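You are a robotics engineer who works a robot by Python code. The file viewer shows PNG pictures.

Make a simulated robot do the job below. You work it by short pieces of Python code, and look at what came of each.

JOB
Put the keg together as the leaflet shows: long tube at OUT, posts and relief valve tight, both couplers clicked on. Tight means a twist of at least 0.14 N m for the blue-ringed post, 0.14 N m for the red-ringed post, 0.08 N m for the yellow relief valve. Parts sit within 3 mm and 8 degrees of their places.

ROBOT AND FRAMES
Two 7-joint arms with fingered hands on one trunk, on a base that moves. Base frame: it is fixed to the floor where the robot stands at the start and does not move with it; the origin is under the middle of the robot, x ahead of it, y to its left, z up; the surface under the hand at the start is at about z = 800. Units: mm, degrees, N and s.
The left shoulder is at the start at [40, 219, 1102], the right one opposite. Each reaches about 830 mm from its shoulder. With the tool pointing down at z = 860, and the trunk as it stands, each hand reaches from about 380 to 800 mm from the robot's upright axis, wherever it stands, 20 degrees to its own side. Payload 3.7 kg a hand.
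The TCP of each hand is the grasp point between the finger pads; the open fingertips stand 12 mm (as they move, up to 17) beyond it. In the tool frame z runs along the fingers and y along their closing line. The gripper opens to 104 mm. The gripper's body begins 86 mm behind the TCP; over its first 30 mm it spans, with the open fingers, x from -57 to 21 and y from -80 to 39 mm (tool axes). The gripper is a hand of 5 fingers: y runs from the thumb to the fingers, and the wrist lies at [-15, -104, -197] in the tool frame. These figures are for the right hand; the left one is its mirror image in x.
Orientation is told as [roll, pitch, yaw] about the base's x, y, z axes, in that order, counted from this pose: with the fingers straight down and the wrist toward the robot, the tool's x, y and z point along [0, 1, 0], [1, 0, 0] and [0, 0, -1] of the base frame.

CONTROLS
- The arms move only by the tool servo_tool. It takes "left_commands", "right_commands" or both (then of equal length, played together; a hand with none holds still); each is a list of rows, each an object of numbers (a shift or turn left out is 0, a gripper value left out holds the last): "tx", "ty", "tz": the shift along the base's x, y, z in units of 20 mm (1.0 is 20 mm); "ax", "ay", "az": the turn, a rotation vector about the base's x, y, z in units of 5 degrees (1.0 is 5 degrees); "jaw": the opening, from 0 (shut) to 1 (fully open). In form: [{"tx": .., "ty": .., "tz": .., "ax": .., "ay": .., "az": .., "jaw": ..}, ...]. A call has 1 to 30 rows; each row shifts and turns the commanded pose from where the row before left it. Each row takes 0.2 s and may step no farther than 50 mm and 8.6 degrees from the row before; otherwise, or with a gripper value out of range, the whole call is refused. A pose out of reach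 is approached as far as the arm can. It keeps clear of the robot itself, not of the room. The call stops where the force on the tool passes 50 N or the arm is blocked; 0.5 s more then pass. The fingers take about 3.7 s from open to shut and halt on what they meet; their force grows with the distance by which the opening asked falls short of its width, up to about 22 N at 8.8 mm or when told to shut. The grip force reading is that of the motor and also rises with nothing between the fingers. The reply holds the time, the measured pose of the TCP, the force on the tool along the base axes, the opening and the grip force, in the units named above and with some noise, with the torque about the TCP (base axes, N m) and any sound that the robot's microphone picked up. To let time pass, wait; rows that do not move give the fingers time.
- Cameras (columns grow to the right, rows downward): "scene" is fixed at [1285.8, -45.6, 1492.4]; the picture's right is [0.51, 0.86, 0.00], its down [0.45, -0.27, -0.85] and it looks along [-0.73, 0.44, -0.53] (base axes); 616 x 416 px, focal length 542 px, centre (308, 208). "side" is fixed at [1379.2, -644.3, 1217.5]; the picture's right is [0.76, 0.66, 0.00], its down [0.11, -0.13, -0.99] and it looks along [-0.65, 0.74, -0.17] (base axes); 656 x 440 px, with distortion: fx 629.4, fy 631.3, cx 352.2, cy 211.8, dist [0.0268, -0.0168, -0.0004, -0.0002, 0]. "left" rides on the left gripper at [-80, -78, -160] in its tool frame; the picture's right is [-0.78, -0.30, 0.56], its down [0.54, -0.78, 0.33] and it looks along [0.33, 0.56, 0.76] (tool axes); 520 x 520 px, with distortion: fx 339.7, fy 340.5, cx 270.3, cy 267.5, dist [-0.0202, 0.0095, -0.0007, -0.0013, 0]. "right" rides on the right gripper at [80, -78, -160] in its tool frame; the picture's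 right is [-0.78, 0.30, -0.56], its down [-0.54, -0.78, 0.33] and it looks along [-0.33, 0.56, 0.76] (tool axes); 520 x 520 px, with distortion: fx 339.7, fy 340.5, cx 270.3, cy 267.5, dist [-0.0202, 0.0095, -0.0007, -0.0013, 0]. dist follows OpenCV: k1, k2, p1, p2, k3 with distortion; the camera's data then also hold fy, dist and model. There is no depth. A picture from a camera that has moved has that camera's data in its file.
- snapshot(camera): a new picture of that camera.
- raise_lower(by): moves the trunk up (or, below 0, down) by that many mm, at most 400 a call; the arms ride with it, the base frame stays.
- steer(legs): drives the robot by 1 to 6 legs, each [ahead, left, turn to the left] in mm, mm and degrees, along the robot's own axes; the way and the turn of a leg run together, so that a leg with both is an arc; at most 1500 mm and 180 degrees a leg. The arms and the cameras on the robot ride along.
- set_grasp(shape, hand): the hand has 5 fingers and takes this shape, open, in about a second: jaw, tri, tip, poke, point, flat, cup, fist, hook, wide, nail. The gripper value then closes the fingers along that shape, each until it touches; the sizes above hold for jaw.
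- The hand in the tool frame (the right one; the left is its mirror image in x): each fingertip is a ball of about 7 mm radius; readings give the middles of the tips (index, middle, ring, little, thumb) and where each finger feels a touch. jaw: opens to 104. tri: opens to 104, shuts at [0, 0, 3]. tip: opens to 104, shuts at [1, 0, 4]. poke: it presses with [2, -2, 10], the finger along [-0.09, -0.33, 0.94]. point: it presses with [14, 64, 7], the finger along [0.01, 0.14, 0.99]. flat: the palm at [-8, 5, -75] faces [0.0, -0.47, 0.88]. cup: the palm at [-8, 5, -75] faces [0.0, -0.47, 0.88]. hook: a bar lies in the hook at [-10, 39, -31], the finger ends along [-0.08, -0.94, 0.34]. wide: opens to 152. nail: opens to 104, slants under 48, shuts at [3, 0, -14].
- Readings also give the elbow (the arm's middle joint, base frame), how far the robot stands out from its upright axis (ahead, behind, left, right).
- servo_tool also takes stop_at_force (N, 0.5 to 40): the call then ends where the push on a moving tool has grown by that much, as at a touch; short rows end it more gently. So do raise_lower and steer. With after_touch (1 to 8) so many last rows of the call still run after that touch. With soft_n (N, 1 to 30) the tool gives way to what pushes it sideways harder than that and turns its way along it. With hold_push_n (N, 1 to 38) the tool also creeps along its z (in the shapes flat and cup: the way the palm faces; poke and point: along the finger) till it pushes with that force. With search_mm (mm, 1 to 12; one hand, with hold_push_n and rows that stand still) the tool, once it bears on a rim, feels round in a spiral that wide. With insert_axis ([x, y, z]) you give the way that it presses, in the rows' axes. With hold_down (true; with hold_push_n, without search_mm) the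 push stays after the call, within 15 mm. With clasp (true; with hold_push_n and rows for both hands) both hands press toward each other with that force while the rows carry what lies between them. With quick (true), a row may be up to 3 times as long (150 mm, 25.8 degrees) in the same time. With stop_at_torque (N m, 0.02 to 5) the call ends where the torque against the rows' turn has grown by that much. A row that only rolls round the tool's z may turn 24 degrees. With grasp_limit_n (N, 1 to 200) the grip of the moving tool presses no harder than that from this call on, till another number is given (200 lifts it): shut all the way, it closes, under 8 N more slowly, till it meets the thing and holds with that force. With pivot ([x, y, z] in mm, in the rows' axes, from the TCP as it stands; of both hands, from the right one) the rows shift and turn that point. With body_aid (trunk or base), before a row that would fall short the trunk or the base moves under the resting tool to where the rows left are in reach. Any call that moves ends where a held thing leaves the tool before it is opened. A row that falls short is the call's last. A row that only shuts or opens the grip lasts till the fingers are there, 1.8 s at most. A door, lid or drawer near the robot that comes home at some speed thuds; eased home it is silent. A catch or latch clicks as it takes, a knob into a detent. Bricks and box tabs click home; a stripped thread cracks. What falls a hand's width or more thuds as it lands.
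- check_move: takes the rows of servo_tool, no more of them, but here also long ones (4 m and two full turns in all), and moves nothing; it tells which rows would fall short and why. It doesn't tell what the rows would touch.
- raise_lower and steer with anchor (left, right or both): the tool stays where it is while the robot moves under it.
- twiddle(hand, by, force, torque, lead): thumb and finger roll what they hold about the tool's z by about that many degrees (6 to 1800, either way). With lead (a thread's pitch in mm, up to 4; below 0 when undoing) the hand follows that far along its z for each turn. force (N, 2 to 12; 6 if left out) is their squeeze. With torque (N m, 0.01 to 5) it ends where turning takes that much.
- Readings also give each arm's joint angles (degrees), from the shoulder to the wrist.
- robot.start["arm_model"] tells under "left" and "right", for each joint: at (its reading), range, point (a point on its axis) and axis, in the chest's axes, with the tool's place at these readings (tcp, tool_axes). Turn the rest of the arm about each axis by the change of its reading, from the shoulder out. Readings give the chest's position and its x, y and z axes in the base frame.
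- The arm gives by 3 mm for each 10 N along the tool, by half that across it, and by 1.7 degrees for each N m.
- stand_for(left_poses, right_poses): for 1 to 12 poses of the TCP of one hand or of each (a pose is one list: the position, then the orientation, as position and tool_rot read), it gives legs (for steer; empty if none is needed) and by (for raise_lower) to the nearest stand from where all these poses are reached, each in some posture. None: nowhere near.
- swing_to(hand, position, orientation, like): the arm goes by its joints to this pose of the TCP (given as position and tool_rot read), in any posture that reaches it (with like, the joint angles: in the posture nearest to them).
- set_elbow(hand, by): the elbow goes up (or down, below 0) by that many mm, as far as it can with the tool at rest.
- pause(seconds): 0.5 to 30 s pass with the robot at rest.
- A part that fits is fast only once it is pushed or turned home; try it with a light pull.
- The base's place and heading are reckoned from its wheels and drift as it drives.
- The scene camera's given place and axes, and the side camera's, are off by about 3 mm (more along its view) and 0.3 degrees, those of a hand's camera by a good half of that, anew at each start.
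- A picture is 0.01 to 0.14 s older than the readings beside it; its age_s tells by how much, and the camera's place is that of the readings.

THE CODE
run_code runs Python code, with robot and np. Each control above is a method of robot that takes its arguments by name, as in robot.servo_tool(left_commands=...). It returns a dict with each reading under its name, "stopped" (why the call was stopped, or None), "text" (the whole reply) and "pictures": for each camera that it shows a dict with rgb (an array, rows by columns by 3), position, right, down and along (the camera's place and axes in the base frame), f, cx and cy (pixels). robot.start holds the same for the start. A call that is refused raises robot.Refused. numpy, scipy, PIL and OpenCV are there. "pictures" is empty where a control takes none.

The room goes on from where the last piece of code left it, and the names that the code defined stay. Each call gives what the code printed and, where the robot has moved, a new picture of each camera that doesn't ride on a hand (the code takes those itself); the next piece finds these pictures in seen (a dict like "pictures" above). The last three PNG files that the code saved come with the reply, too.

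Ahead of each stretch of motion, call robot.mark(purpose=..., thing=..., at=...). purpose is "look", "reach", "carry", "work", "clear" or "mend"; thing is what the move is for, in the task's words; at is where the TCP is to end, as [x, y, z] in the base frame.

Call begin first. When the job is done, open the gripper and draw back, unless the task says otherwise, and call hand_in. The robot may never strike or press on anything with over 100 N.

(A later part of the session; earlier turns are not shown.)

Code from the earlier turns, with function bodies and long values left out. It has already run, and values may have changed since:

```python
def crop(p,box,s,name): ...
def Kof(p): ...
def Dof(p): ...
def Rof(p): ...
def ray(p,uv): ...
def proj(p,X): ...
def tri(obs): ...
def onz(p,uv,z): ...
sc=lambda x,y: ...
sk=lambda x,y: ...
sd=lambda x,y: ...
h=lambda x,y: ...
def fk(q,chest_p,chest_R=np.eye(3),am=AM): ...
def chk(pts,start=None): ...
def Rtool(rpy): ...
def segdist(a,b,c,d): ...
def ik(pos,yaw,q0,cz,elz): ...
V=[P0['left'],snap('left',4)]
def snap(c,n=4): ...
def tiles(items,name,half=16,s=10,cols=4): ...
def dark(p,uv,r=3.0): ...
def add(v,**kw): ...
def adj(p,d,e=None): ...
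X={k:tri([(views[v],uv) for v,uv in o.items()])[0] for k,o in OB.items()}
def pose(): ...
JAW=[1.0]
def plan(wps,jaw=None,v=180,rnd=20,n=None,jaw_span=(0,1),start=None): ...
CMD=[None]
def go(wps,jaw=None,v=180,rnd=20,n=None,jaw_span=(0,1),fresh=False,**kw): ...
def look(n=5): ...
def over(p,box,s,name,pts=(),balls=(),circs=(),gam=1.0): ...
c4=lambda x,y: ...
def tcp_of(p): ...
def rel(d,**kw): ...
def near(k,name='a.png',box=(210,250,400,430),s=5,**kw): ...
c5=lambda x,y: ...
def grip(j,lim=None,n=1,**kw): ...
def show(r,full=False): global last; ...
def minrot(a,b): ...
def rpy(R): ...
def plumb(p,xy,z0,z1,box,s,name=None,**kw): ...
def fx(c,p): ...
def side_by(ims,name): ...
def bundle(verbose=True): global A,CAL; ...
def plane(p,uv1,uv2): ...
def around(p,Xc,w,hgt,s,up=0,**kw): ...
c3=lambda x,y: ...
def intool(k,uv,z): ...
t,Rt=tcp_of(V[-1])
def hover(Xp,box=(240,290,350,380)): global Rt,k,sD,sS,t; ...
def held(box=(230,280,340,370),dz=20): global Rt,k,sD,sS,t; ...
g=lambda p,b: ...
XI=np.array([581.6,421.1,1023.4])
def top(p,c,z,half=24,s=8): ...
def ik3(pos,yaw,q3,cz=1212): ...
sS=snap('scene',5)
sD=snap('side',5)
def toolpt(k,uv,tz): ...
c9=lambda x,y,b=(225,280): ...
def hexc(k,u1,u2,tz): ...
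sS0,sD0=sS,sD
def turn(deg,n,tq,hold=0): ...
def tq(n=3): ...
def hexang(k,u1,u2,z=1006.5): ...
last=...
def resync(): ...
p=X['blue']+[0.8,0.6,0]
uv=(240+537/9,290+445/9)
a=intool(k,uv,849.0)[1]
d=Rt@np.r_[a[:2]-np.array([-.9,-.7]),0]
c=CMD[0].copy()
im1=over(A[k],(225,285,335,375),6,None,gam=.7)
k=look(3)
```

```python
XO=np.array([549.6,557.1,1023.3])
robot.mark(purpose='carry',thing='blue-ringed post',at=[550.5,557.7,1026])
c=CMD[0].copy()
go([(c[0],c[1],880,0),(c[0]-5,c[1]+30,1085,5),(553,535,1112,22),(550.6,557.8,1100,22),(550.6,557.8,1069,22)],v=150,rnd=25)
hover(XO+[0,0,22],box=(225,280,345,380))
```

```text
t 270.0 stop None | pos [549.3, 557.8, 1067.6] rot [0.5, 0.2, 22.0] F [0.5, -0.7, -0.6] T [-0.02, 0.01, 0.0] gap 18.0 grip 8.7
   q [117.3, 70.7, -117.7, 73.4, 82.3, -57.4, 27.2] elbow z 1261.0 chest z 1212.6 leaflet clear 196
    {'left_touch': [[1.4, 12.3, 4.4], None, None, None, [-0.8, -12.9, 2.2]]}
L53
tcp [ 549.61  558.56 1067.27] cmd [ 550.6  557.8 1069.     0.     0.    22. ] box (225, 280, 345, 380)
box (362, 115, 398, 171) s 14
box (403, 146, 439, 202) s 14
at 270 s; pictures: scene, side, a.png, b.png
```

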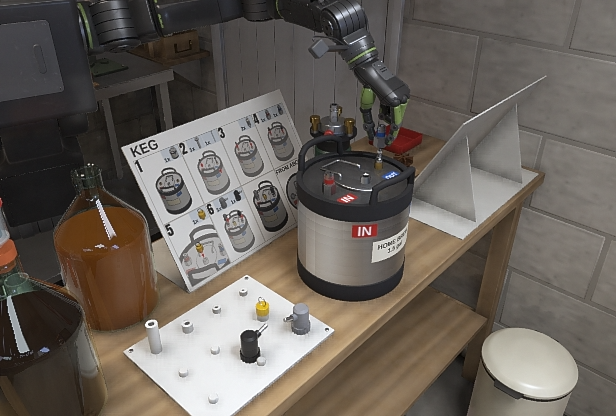

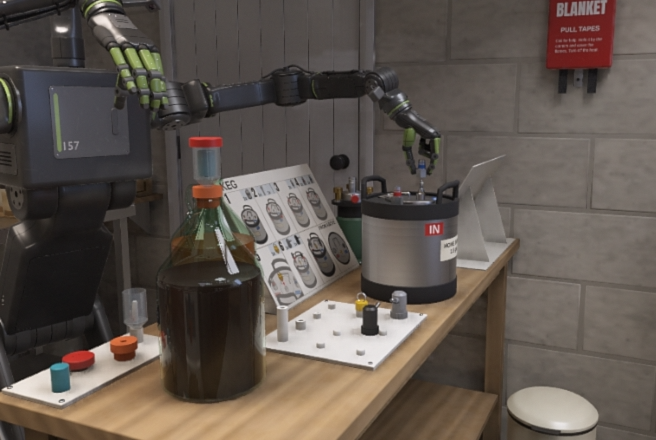

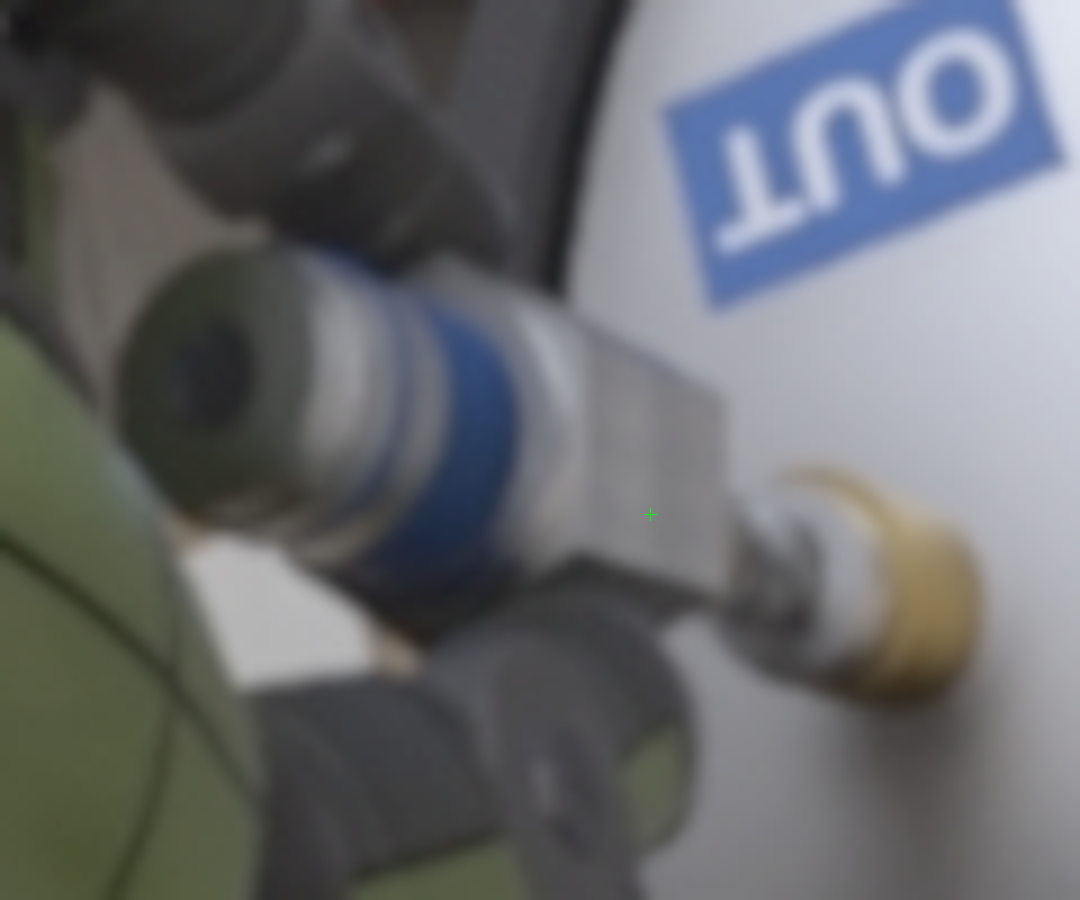

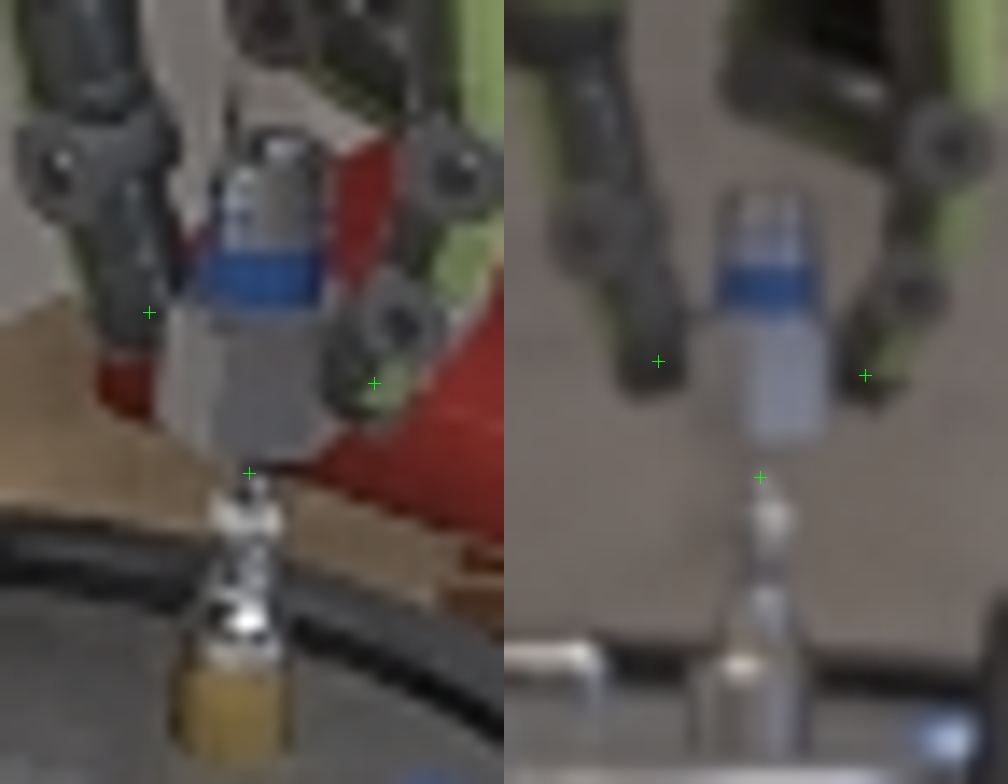

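```python
print(toolpt(k,c9(214,375),-25),hexc(k,c9(723,392),c9(724,598),15),toolpt(k,c9(785,577),44))
c=CMD[0].copy()
go([(c[0],c[1]-.3,1025.5,22)],n=15,stop_at_force=2.0)
hover(XO+[0,0,10],box=(225,280,345,380))
```

```text
[  0.2    0.12 -25.  ] (array([ 0.13, -0.43, 15.  ]), np.float64(13.40599918304272)) [-0.29 -0.71 44.  ]
t 273.3 stop None | pos [549.9, 558.4, 1025.4] rot [0.6, 0.1, 22.0] F [-0.5, 0.9, 1.4] T [0.02, -0.02, -0.01] gap 18.0 grip 8.8
   q [114.1, 70.9, -121.3, 74.3, 81.6, -50.8, 29.9] elbow z 1252.7 chest z 1212.2 leaflet clear 180
    {'left_touch': [[1.0, 11.9, 4.5], None, None, None, [-0.1, -13.8, 3.1]]}
L54
tcp [ 548.56  557.44 1026.3 ] cmd [ 550.6  557.5 1025.5    0.     0.    22. ] box (225, 280, 345, 380)
box (361, 121, 397, 177) s 14
box (403, 151, 439, 207) s 14
at 273 s; pictures: scene, side, a.png, b.png
```

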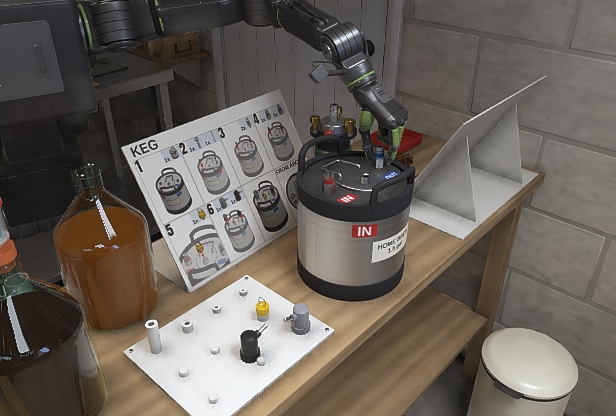

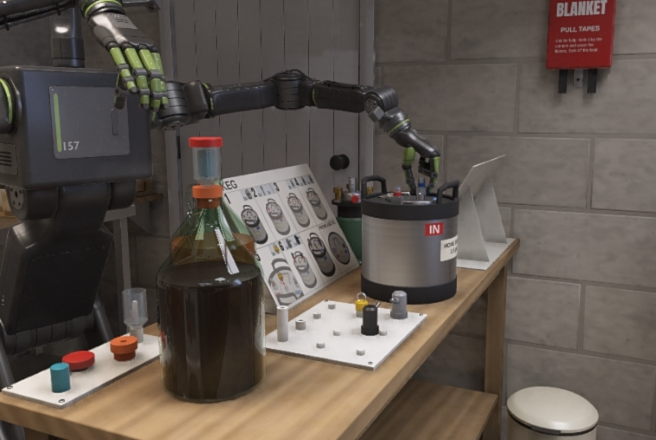

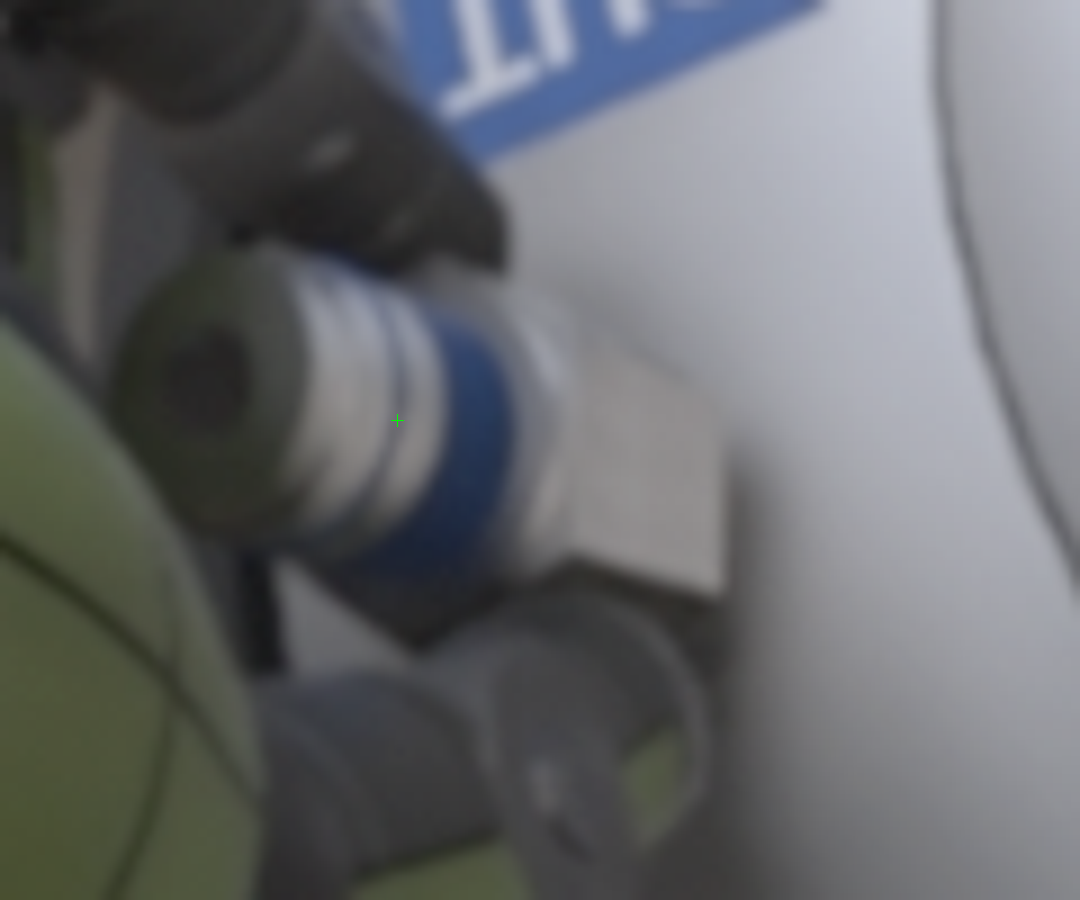

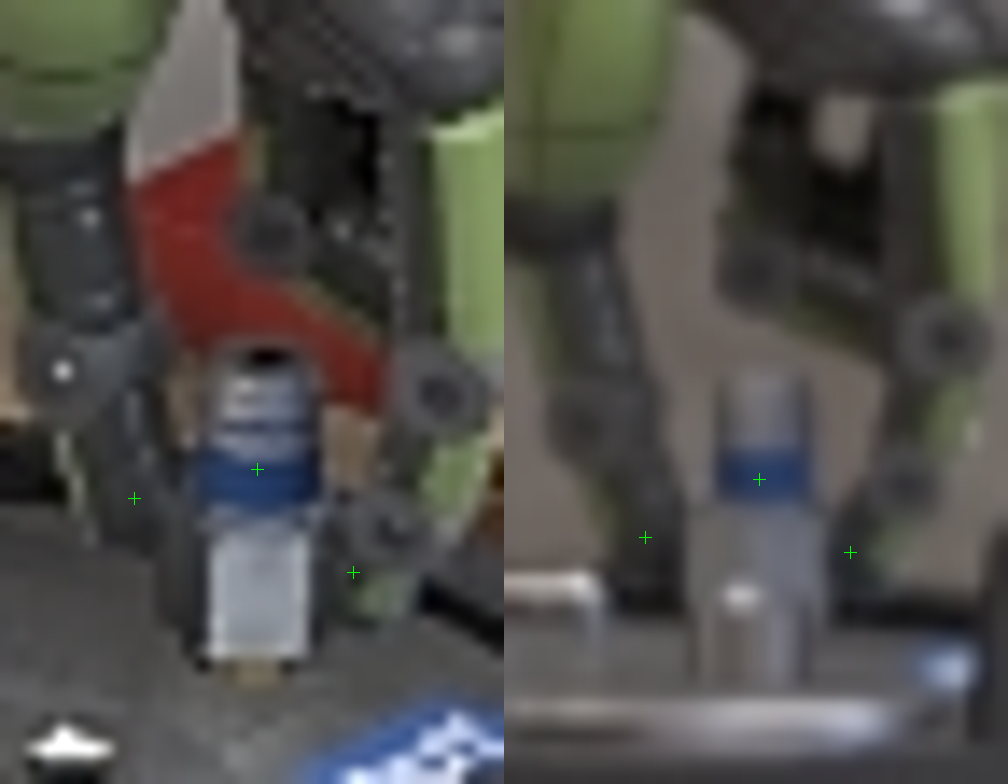

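```python
def ringz(pS,pD,xy,col):
    out=[]
    for c,p in (('S',pS),('D',pD)):
        a=fx(c,p);u=proj(a,(*xy,1031))[0];x0,y0=int(u[0])-3,int(u[1])-7
        w=p['rgb'][y0:y0+15,x0:x0+7].astype(float);w=(w[...,2]-w[...,0]) if col=='b' else (w[...,0]-w[...,1]);w=np.clip(w-0.4*w.max(),0,None)
        y=(w.sum(1)@(np.arange(15)+y0+.5))/w.sum();dy=proj(a,(*xy,1030))[0][1]-u[1];out.append(1031-(y-u[1])/dy)
    return np.array(out)
print(ringz(sS,sD,XO[:2],'b'),'red',ringz(sS,sD,XI[:2],'r'),'red at start',ringz(sS0,sD0,XI[:2],'r'))
robot.mark(purpose='work',thing='blue-ringed post',at=[550.5,557.5,1021.5])
r=robot.twiddle(hand='left',by=740,force=9,torque=0.18,lead=1.4);show(r);CMD[0]=None
hover(XO+[0,0,10],box=(225,280,345,380));print(ringz(sS,sD,XO[:2],'b'))
```

```text
[1031.15 1033.74] red [1026.8  1029.84] red at start [1031.39 1034.17]
t 315.2 stop None | pos [547.9, 557.1, 1023.1] rot [0.6, 0.2, 22.0] F [0.0, 0.3, 0.4] T [0.0, 0.01, -0.02] gap 28.1 grip 0.1
   q [113.7, 70.9, -121.4, 74.4, 81.5, -50.4, 30.1] elbow z 1252.5 chest z 1212.2 leaflet clear 179
    {'fingers rolled': 741.0, 'strokes': 21}
L55
tcp [ 550.36  558.3  1022.48] cmd None box (225, 280, 345, 380)
box (361, 121, 397, 177) s 14
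box (403, 151, 439, 207) s 14
[1026.98 1029.54]
at 315 s; pictures: scene, side, a.png, b.png
```

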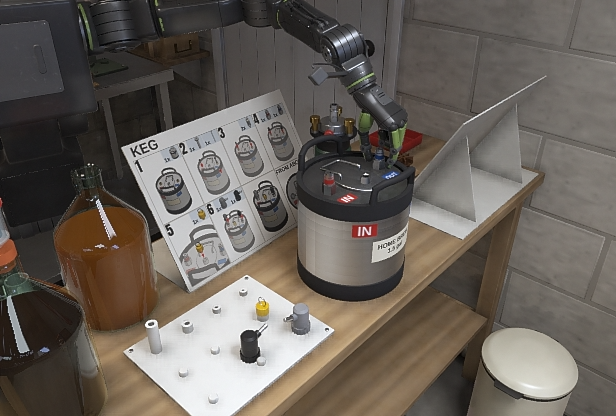

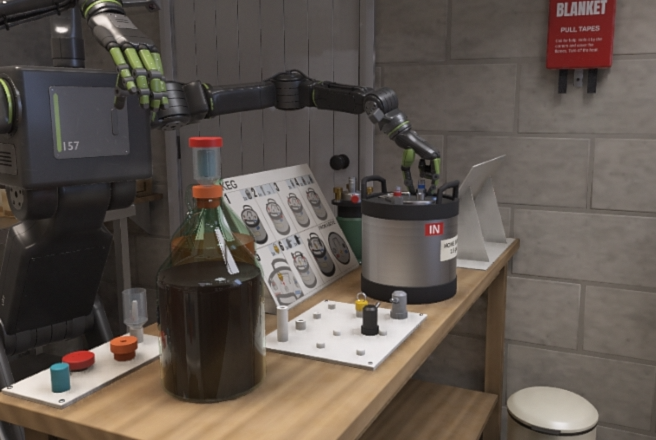

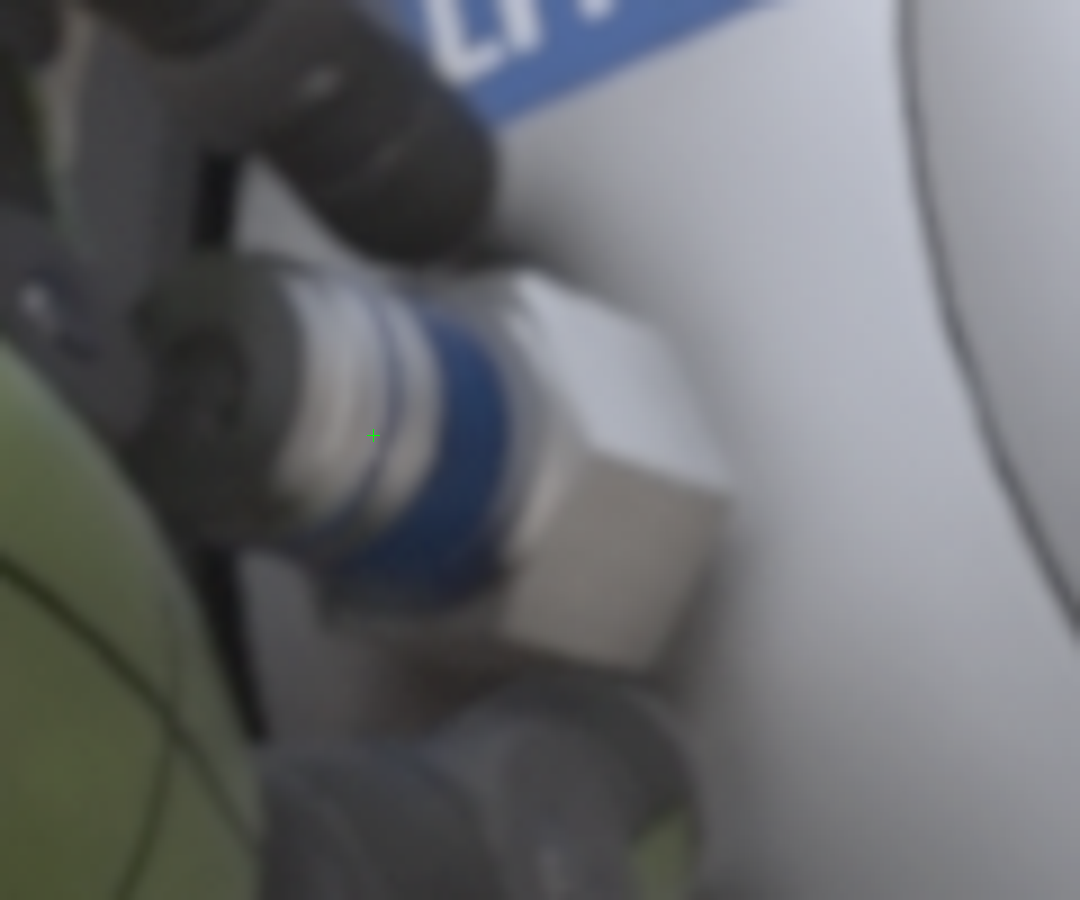

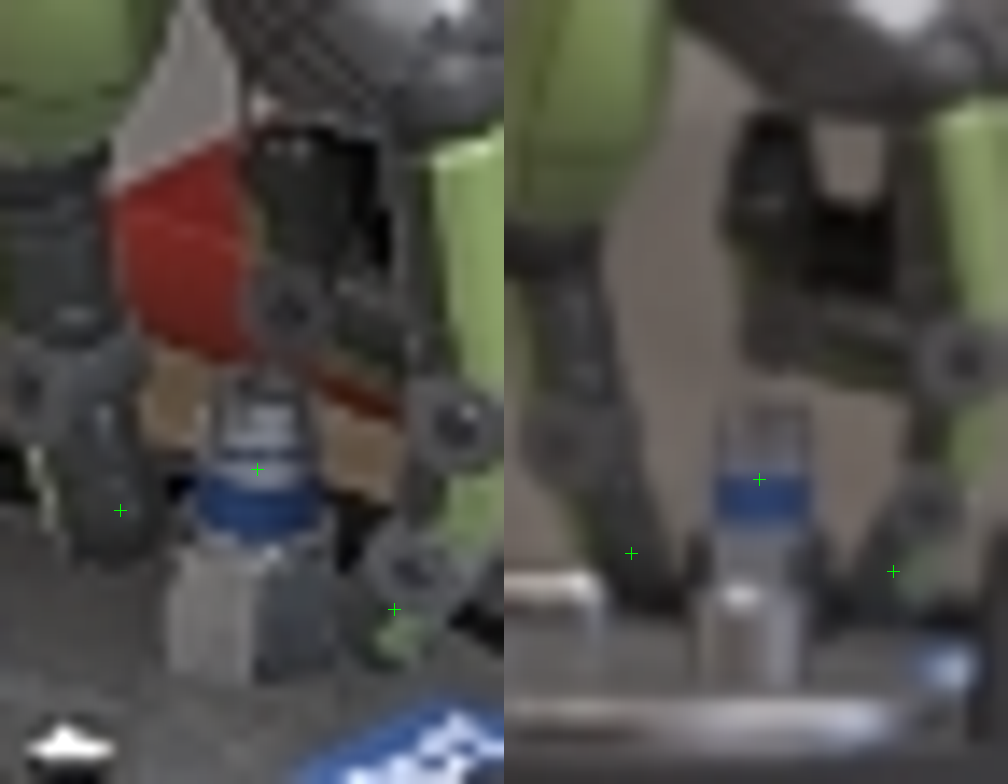

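```python
a=toolpt(k,c9(205,385),-24.0);b=toolpt('L48',c9(235,392),-24.5);print(a,b)
d=Rt@np.array([(a-b)[0]*0.7,0,0]);print(d)
r=robot.servo_tool(left_commands=[dict(tx=d[0]/20,ty=d[1]/20),dict(jaw=0.0)]+[dict(jaw=0.0)]*6,grasp_limit_n=22);JAW[0]=0;show(r)
def steps(n,deg,lim):
    global last
    for i in range(n):
        r=robot.servo_tool(left_commands=[dict(az=-deg/15)]*3);last=r
        print(r['left_tool_rot'][2],'T',r['left_ft_torque'][2],r['left_ft_force'],'thumb',r['left_fingertips'][4][0],r['left_grasp_force'],{k:v for k,v in r.items() if k not in robot.start and 'right' not in k and 'allow' not in k})
        if r['left_ft_torque'][2]>=lim or np.hypot(*r['left_ft_force'][:2])>4.5: break
turn(18,9,0.17)
k=look(3);near(k,box=(225,280,345,380),s=9);print(last['left_fingertips'][4])
```

```text
[  1.55   0.46 -24.  ] [ -0.52  -1.27 -24.5 ]
[-0.54  1.34  0.02]
t 317.3 stop None | pos [548.7, 560.1, 1021.7] rot [0.6, 0.2, 22.0] F [-0.7, 0.6, -0.1] T [-0.03, -0.01, 0.02] gap 16.7 grip 22.2
   q [113.6, 71.0, -121.3, 74.2, 81.6, -50.3, 29.8] elbow z 1253.0 chest z 1212.2 leaflet clear 178
    {'left_mean force': [0.1, 0.39, 0.05], 'left_touch': [[0.0, 12.4, 3.7], None, None, None, [-0.9, -12.9, 2.6]]}
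t 319.4 stop None | pos [549.5, 559.5, 1022.5] rot [0.5, 0.2, 4.1] F [-1.2, 1.4, 0.3] T [0.02, -0.03, 0.11] gap 17.0 grip 21.8
   q [108.9, 71.7, -115.5, 67.7, 98.9, -48.4, -2.0] elbow z 1244.5 chest z 1213.1 leaflet clear 172
    {'left_touch': [[0.2, 12.2, 3.9], None, None, None, [-2.9, -13.3, 2.8]]}
L56
[-2.4, -17.3, 3.1]
at 319 s; pictures: scene, side, a.png
```

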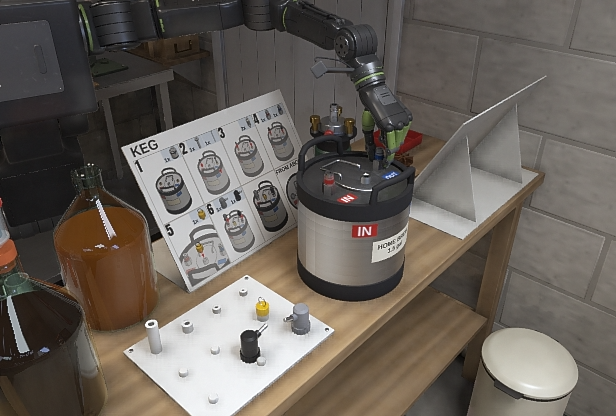

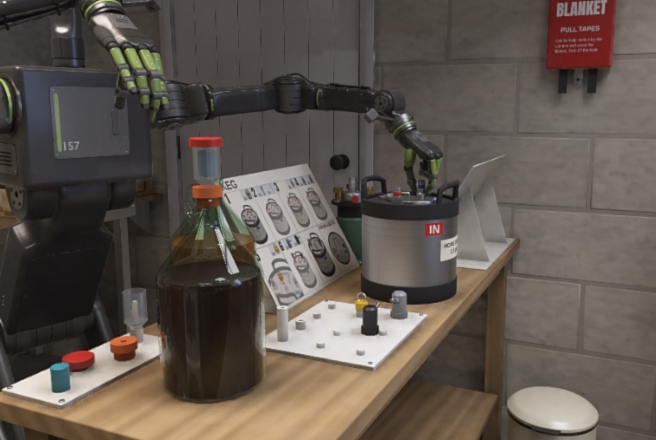

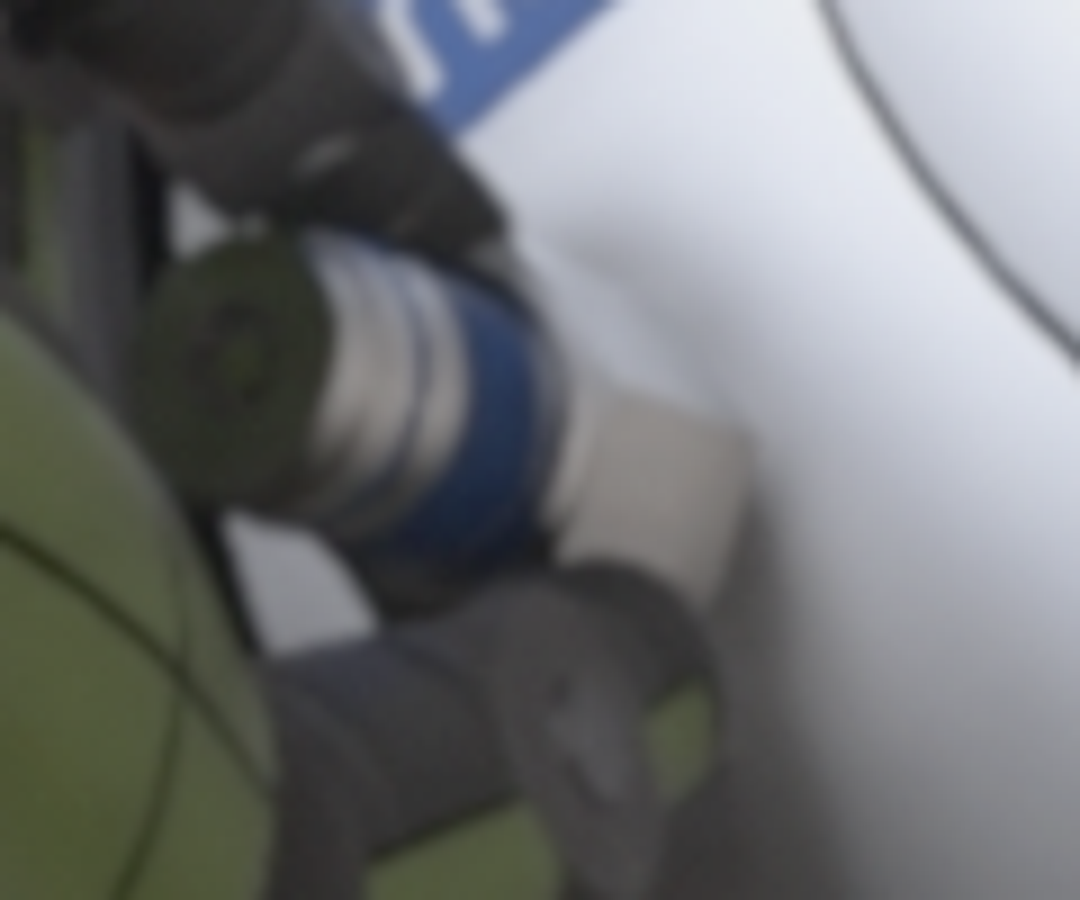

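```python
steps(7,3.5,0.19)
tq(3)
k=look(3);near(k,box=(225,280,345,380),s=9)
side_by([top(A[v],XO,1006,half=25,s=8) for v in ['L55','L56','L57']],'b.png')
```

```text
0.7 T 0.12 [-1.0, 1.7, -0.1] thumb -2.4 22.3 {'left_touch': [[0.0, 11.1, 4.6], None, None, None, [-2.6, -12.7, 2.1]]}
-2.6 T 0.15 [-2.5, -0.7, 0.3] thumb -2.4 21.4 {'left_touch': [[0.3, 11.8, 4.4], None, None, None, [-2.6, -14.0, 3.1]]}
-6.2 T 0.17 [0.0, 0.9, 0.4] thumb -2.4 21.7 {'left_touch': [[-0.3, 12.0, 4.9], None, None, None, [-1.0, -13.8, 2.6]]}
-9.2 T 0.2 [-1.1, 0.6, -0.1] thumb -2.4 21.5 {'left_touch': [[1.3, 11.5, 3.5], None, None, None, [-1.2, -12.2, 2.3]]}
Tz [0.24, 0.22, 0.19] 0.21666666666666665 [-1.6, -0.19, 0.11] 22.0
L57
at 324 s; pictures: scene, side, a.png, b.png
```

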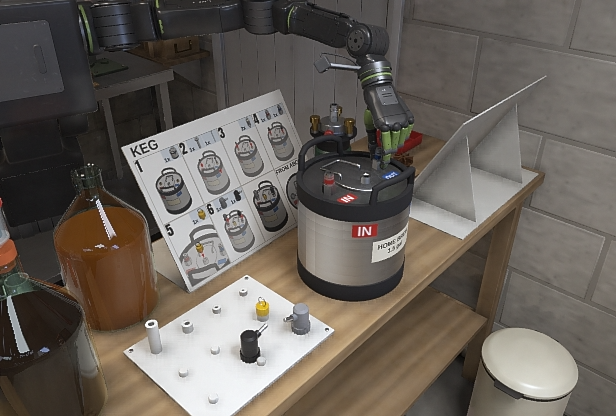

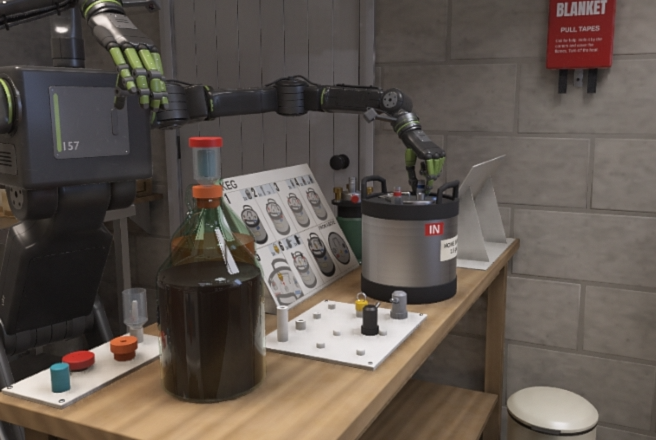

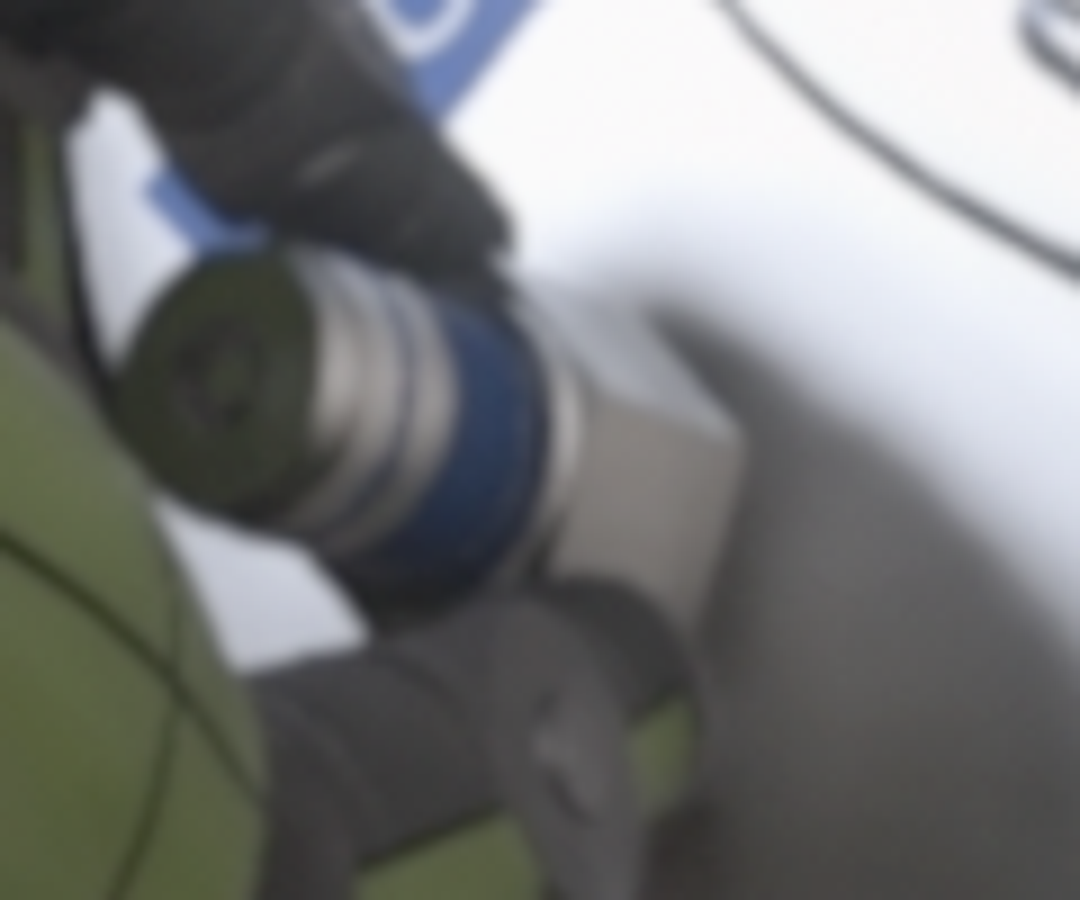

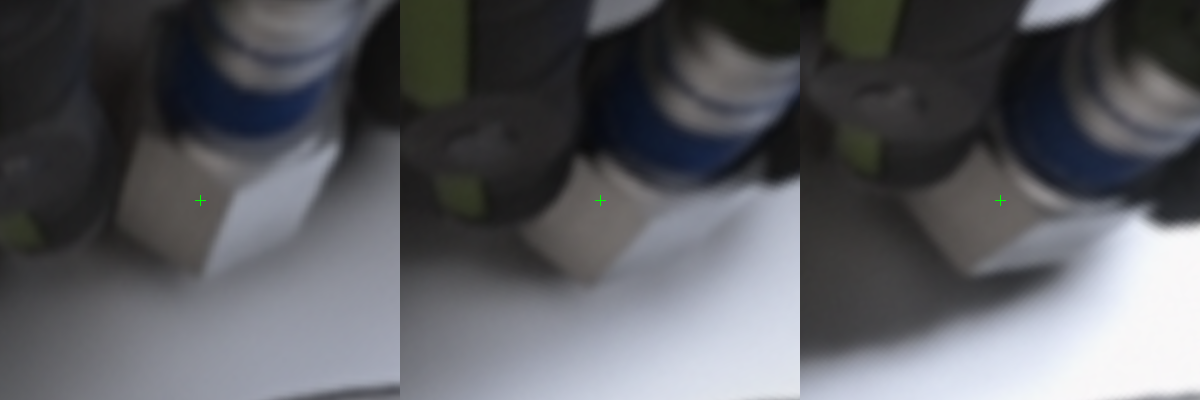

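```python
robot.mark(purpose='clear',thing='blue-ringed post',at=[550,558,1100])
grip(0.33,n=1)
resync();c=CMD[0].copy();p=X['yel']+[0.9,0.6,0];print(X['yel'])
robot.mark(purpose='reach',thing='yellow relief valve',at=[p[0],p[1],834])
go([(c[0],c[1],1115,c[5]),(p[0]-5,p[1]+40,1095,-15),(p[0],p[1],960,-15),(p[0],p[1],876,-15)],v=170,rnd=35)
hover(X['yel'],box=(250,290,360,380))
```

```text
t 325.7 stop None | pos [548.5, 558.1, 1022.1] rot [0.1, 0.1, -10.0] F [-0.5, 0.0, 0.9] T [0.02, 0.0, 0.01] gap 35.4 grip 0.1
   q [103.6, 70.1, -109.3, 59.4, 113.3, -52.8, -27.6] elbow z 1238.2 chest z 1213.2 leaflet clear 168
    {'left_mean force': [-0.12, -0.02, -0.36]}
   tips [[-0.2, 24.6, 3.6], [7.8, -2.8, -50.0], [-0.5, -26.2, 2.7]]
cmd [ 549.78  558.66 1023.38    0.      0.    -10.  ]
[615.5  262.7  839.34]
t 331.1 stop None | pos [615.2, 263.0, 874.8] rot [0.3, 0.1, -15.0] F [0.4, -0.4, 0.3] T [-0.02, -0.02, 0.01] gap 35.4 grip 0.0
   q [93.6, 42.1, -123.8, 77.1, 77.3, -26.1, 34.3] elbow z 1216.5 chest z 1213.0 leaflet clear 148
L58
tcp [616.11 263.22 875.59] cmd [616.4 263.3 876.    0.    0.  -15. ] box (250, 290, 360, 380)
box (244, 271, 280, 327) s 14
box (343, 267, 379, 323) s 14
at 331 s; pictures: scene, side, a.png, b.png
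```

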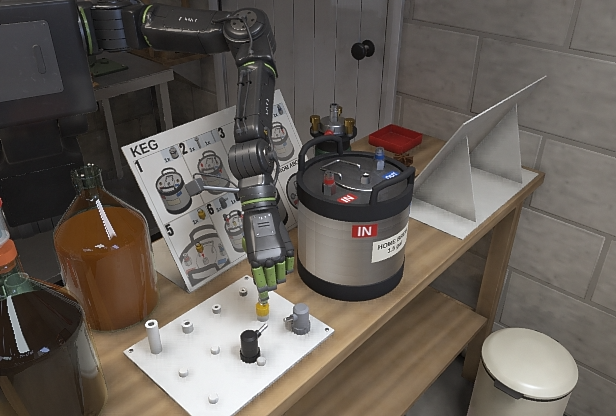

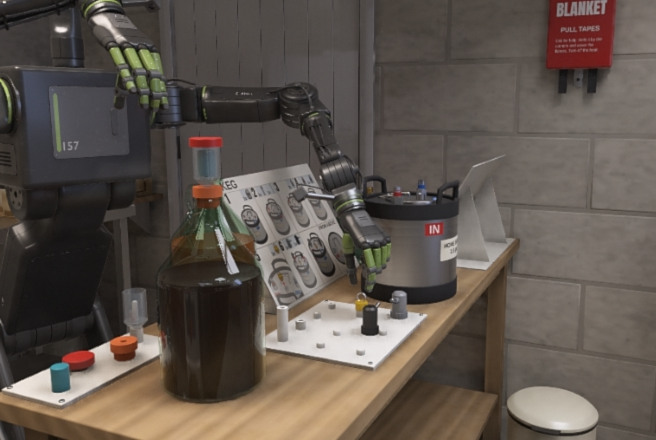

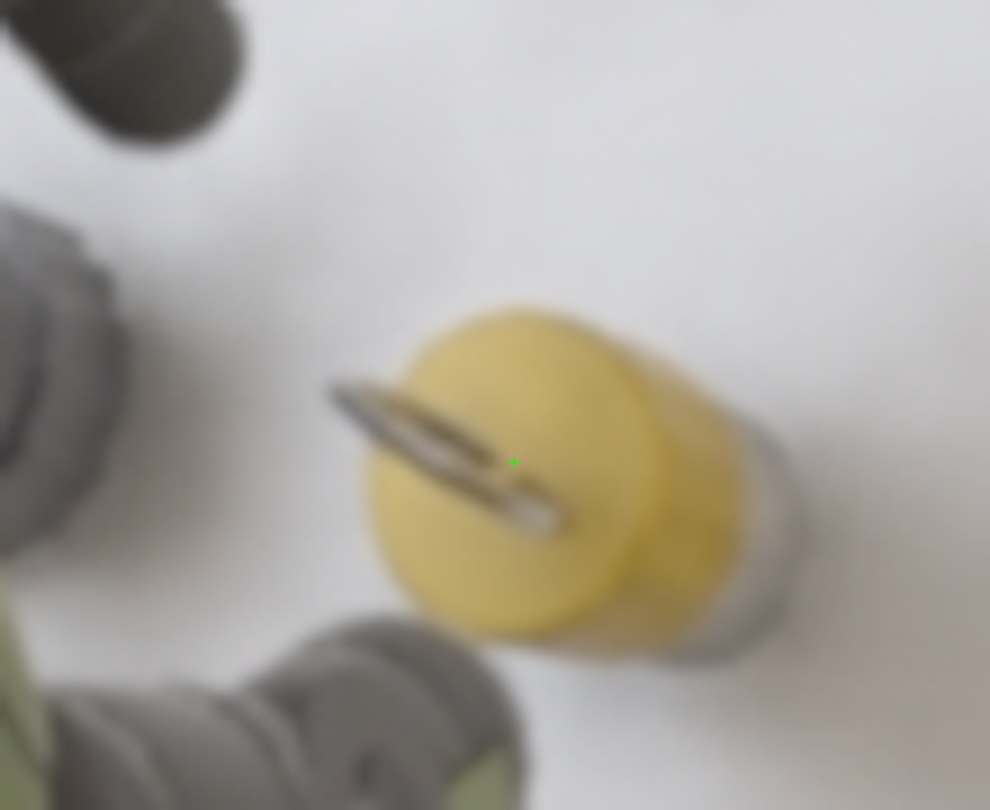

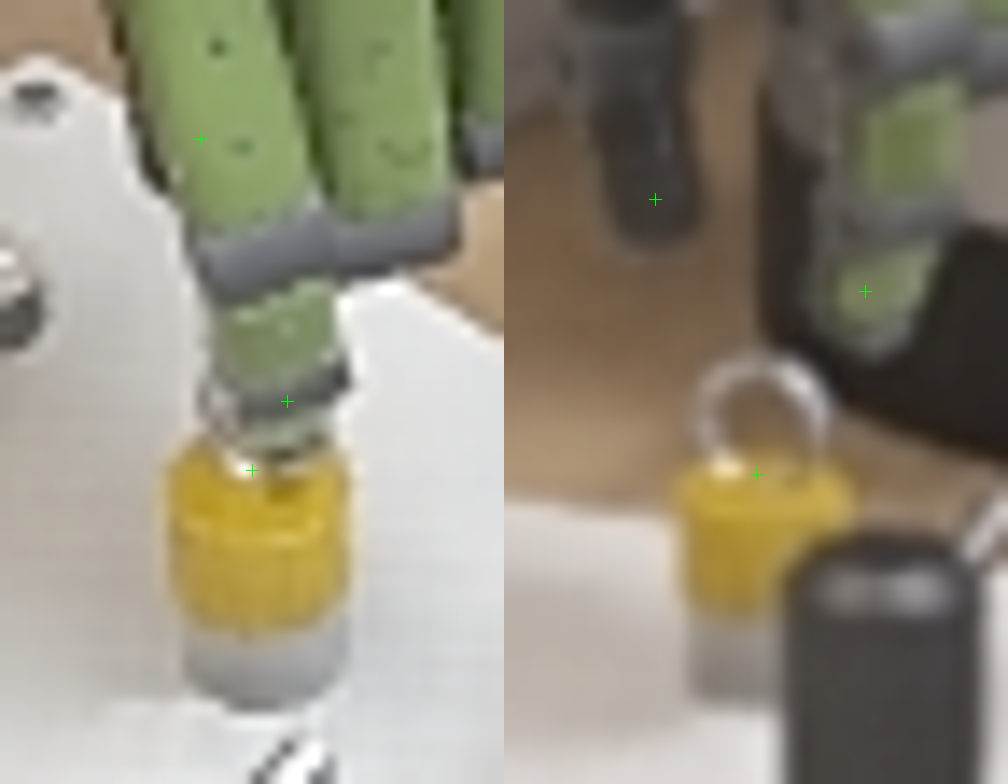

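```python
uv=(307.0,342.7);Xy,res=tri([(A[k],uv),(A['S'],(244+256/14,271+483/14)),(A['D'],(343+(765-504)/14,267+491/14))]);print(Xy,res)
a=intool(k,uv,Xy[2])[1];print(a)
d=Rt@np.r_[a[:2]-np.array([-.6,-.4]),0];print(d);assert np.linalg.norm(d)<3
c=CMD[0].copy()
go([(c[0]+d[0],c[1]+d[1],866,-15),(c[0]+d[0],c[1]+d[1],833.5,-15)],n=9,rnd=4,stop_at_force=4)
k=look(3);im1=over(A[k],(225,285,335,375),6,None,gam=.7)
if not last['stopped']: grip(0.0,8,n=3)
k=look(3);side_by([im1,over(A[k],(225,285,335,375),6,None,gam=.7)],'a.png');print(tcp_of(V[-1])[0])
```

```text
[615.86 263.51 837.16] [array([ 0.7, -0.3]), array([0.3, 0. ]), array([-0.1, -0.1])]
[ 0.55 -0.22 38.44]
[0.47 1.06 0.01]
t 333.5 stop None | pos [616.0, 265.1, 832.9] rot [0.3, 0.1, -14.9] F [-0.9, -0.2, 0.2] T [0.02, -0.02, -0.03] gap 35.4 grip 0.0
   q [87.5, 40.0, -123.1, 72.3, 74.7, -22.2, 35.2] elbow z 1191.4 chest z 1213.0 leaflet clear 126
L59
t 335.4 stop None | pos [615.9, 265.0, 833.1] rot [0.3, 0.1, -15.0] F [-1.1, 0.1, 0.1] T [-0.02, 0.02, 0.01] gap 20.3 grip 7.3
   q [87.5, 40.0, -123.2, 72.3, 74.7, -22.2, 35.3] elbow z 1191.4 chest z 1213.0 leaflet clear 126
    {'left_mean force': [-0.37, 0.23, -0.25], 'left_touch': [[0.4, 11.8, 4.0], None, None, None, [-0.1, -12.0, 2.5]]}
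   tips [[0.3, 16.5, 4.3], [7.9, -3.2, -54.8], [0.2, -17.2, 3.1]]
L60
[617.79 264.25 832.7 ]
at 335 s; pictures: scene, side, a.png
```

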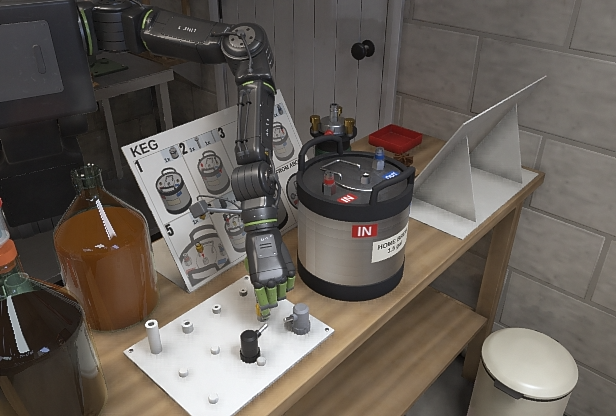

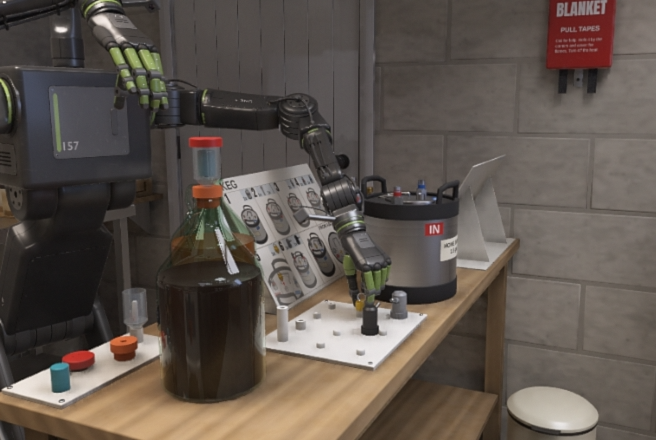

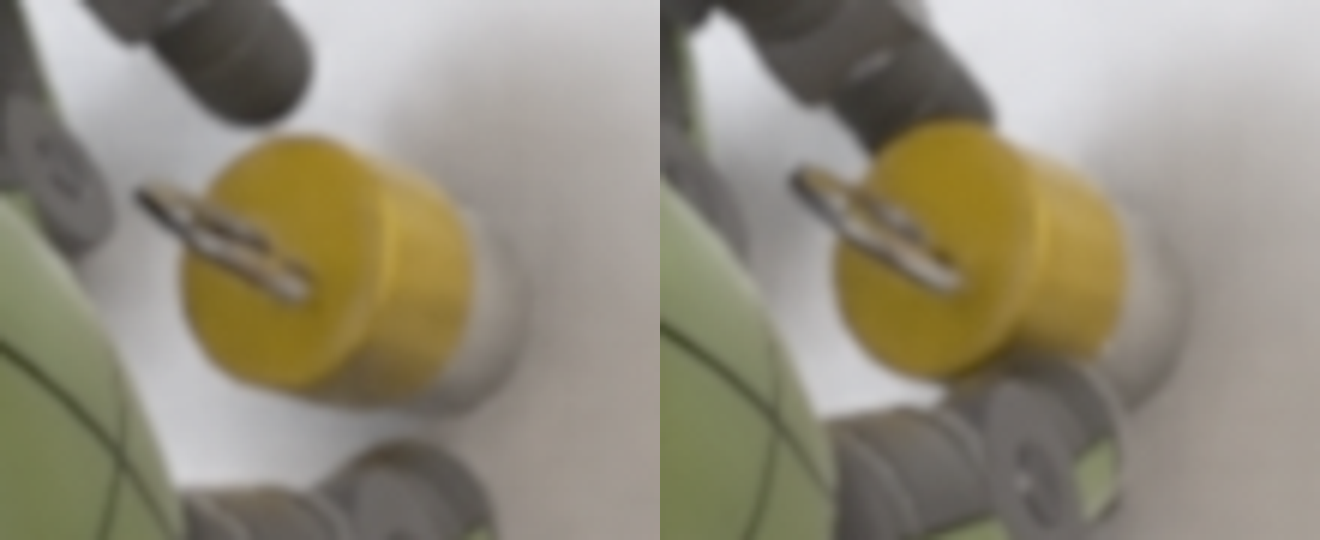

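```python
XP=np.array([590.0,495.5,1023.5])
robot.mark(purpose='carry',thing='yellow relief valve',at=[590,495.5,1039])
rel([0,0,25],n=5)
tc=last.get('left_touch');assert tc and tc[0] and tc[4] and abs(tc[0][0])<3
c=CMD[0].copy()
go([(c[0],c[1]+10,1095,-5),(591,480,1105,20),(590.5,495.8,1090,20),(590.5,495.8,1058,20)],v=150,rnd=30)
hover(XP,box=(225,280,345,380))
```

```text
t 337.1 stop None | pos [616.5, 263.6, 857.0] rot [0.3, 0.0, -15.0] F [0.0, 0.1, 0.3] T [0.02, 0.01, 0.0] gap 20.3 grip 8.3
   q [90.3, 41.6, -122.3, 75.2, 75.7, -25.0, 34.3] elbow z 1203.1 chest z 1213.0 leaflet clear 136
    {'left_touch': [[0.4, 12.2, 4.0], None, None, None, [0.2, -11.8, 3.5]]}
t 342.8 stop None | pos [589.5, 495.2, 1056.5] rot [0.6, 0.1, 19.9] F [0.3, 0.3, 0.4] T [0.02, 0.0, 0.02] gap 20.7 grip 8.3
   q [116.2, 62.1, -122.2, 73.7, 83.1, -53.3, 35.2] elbow z 1277.5 chest z 1212.9 leaflet clear 208
    {'left_touch': [[-0.1, 12.6, 3.9], None, None, None, [-1.1, -11.7, 2.7]]}
L61
tcp [ 588.96  495.43 1055.9 ] cmd [ 590.5  495.8 1058.     0.     0.    20. ] box (225, 280, 345, 380)
box (348, 141, 384, 197) s 14
box (402, 160, 438, 216) s 14
at 343 s; pictures: scene, side, a.png, b.png
```

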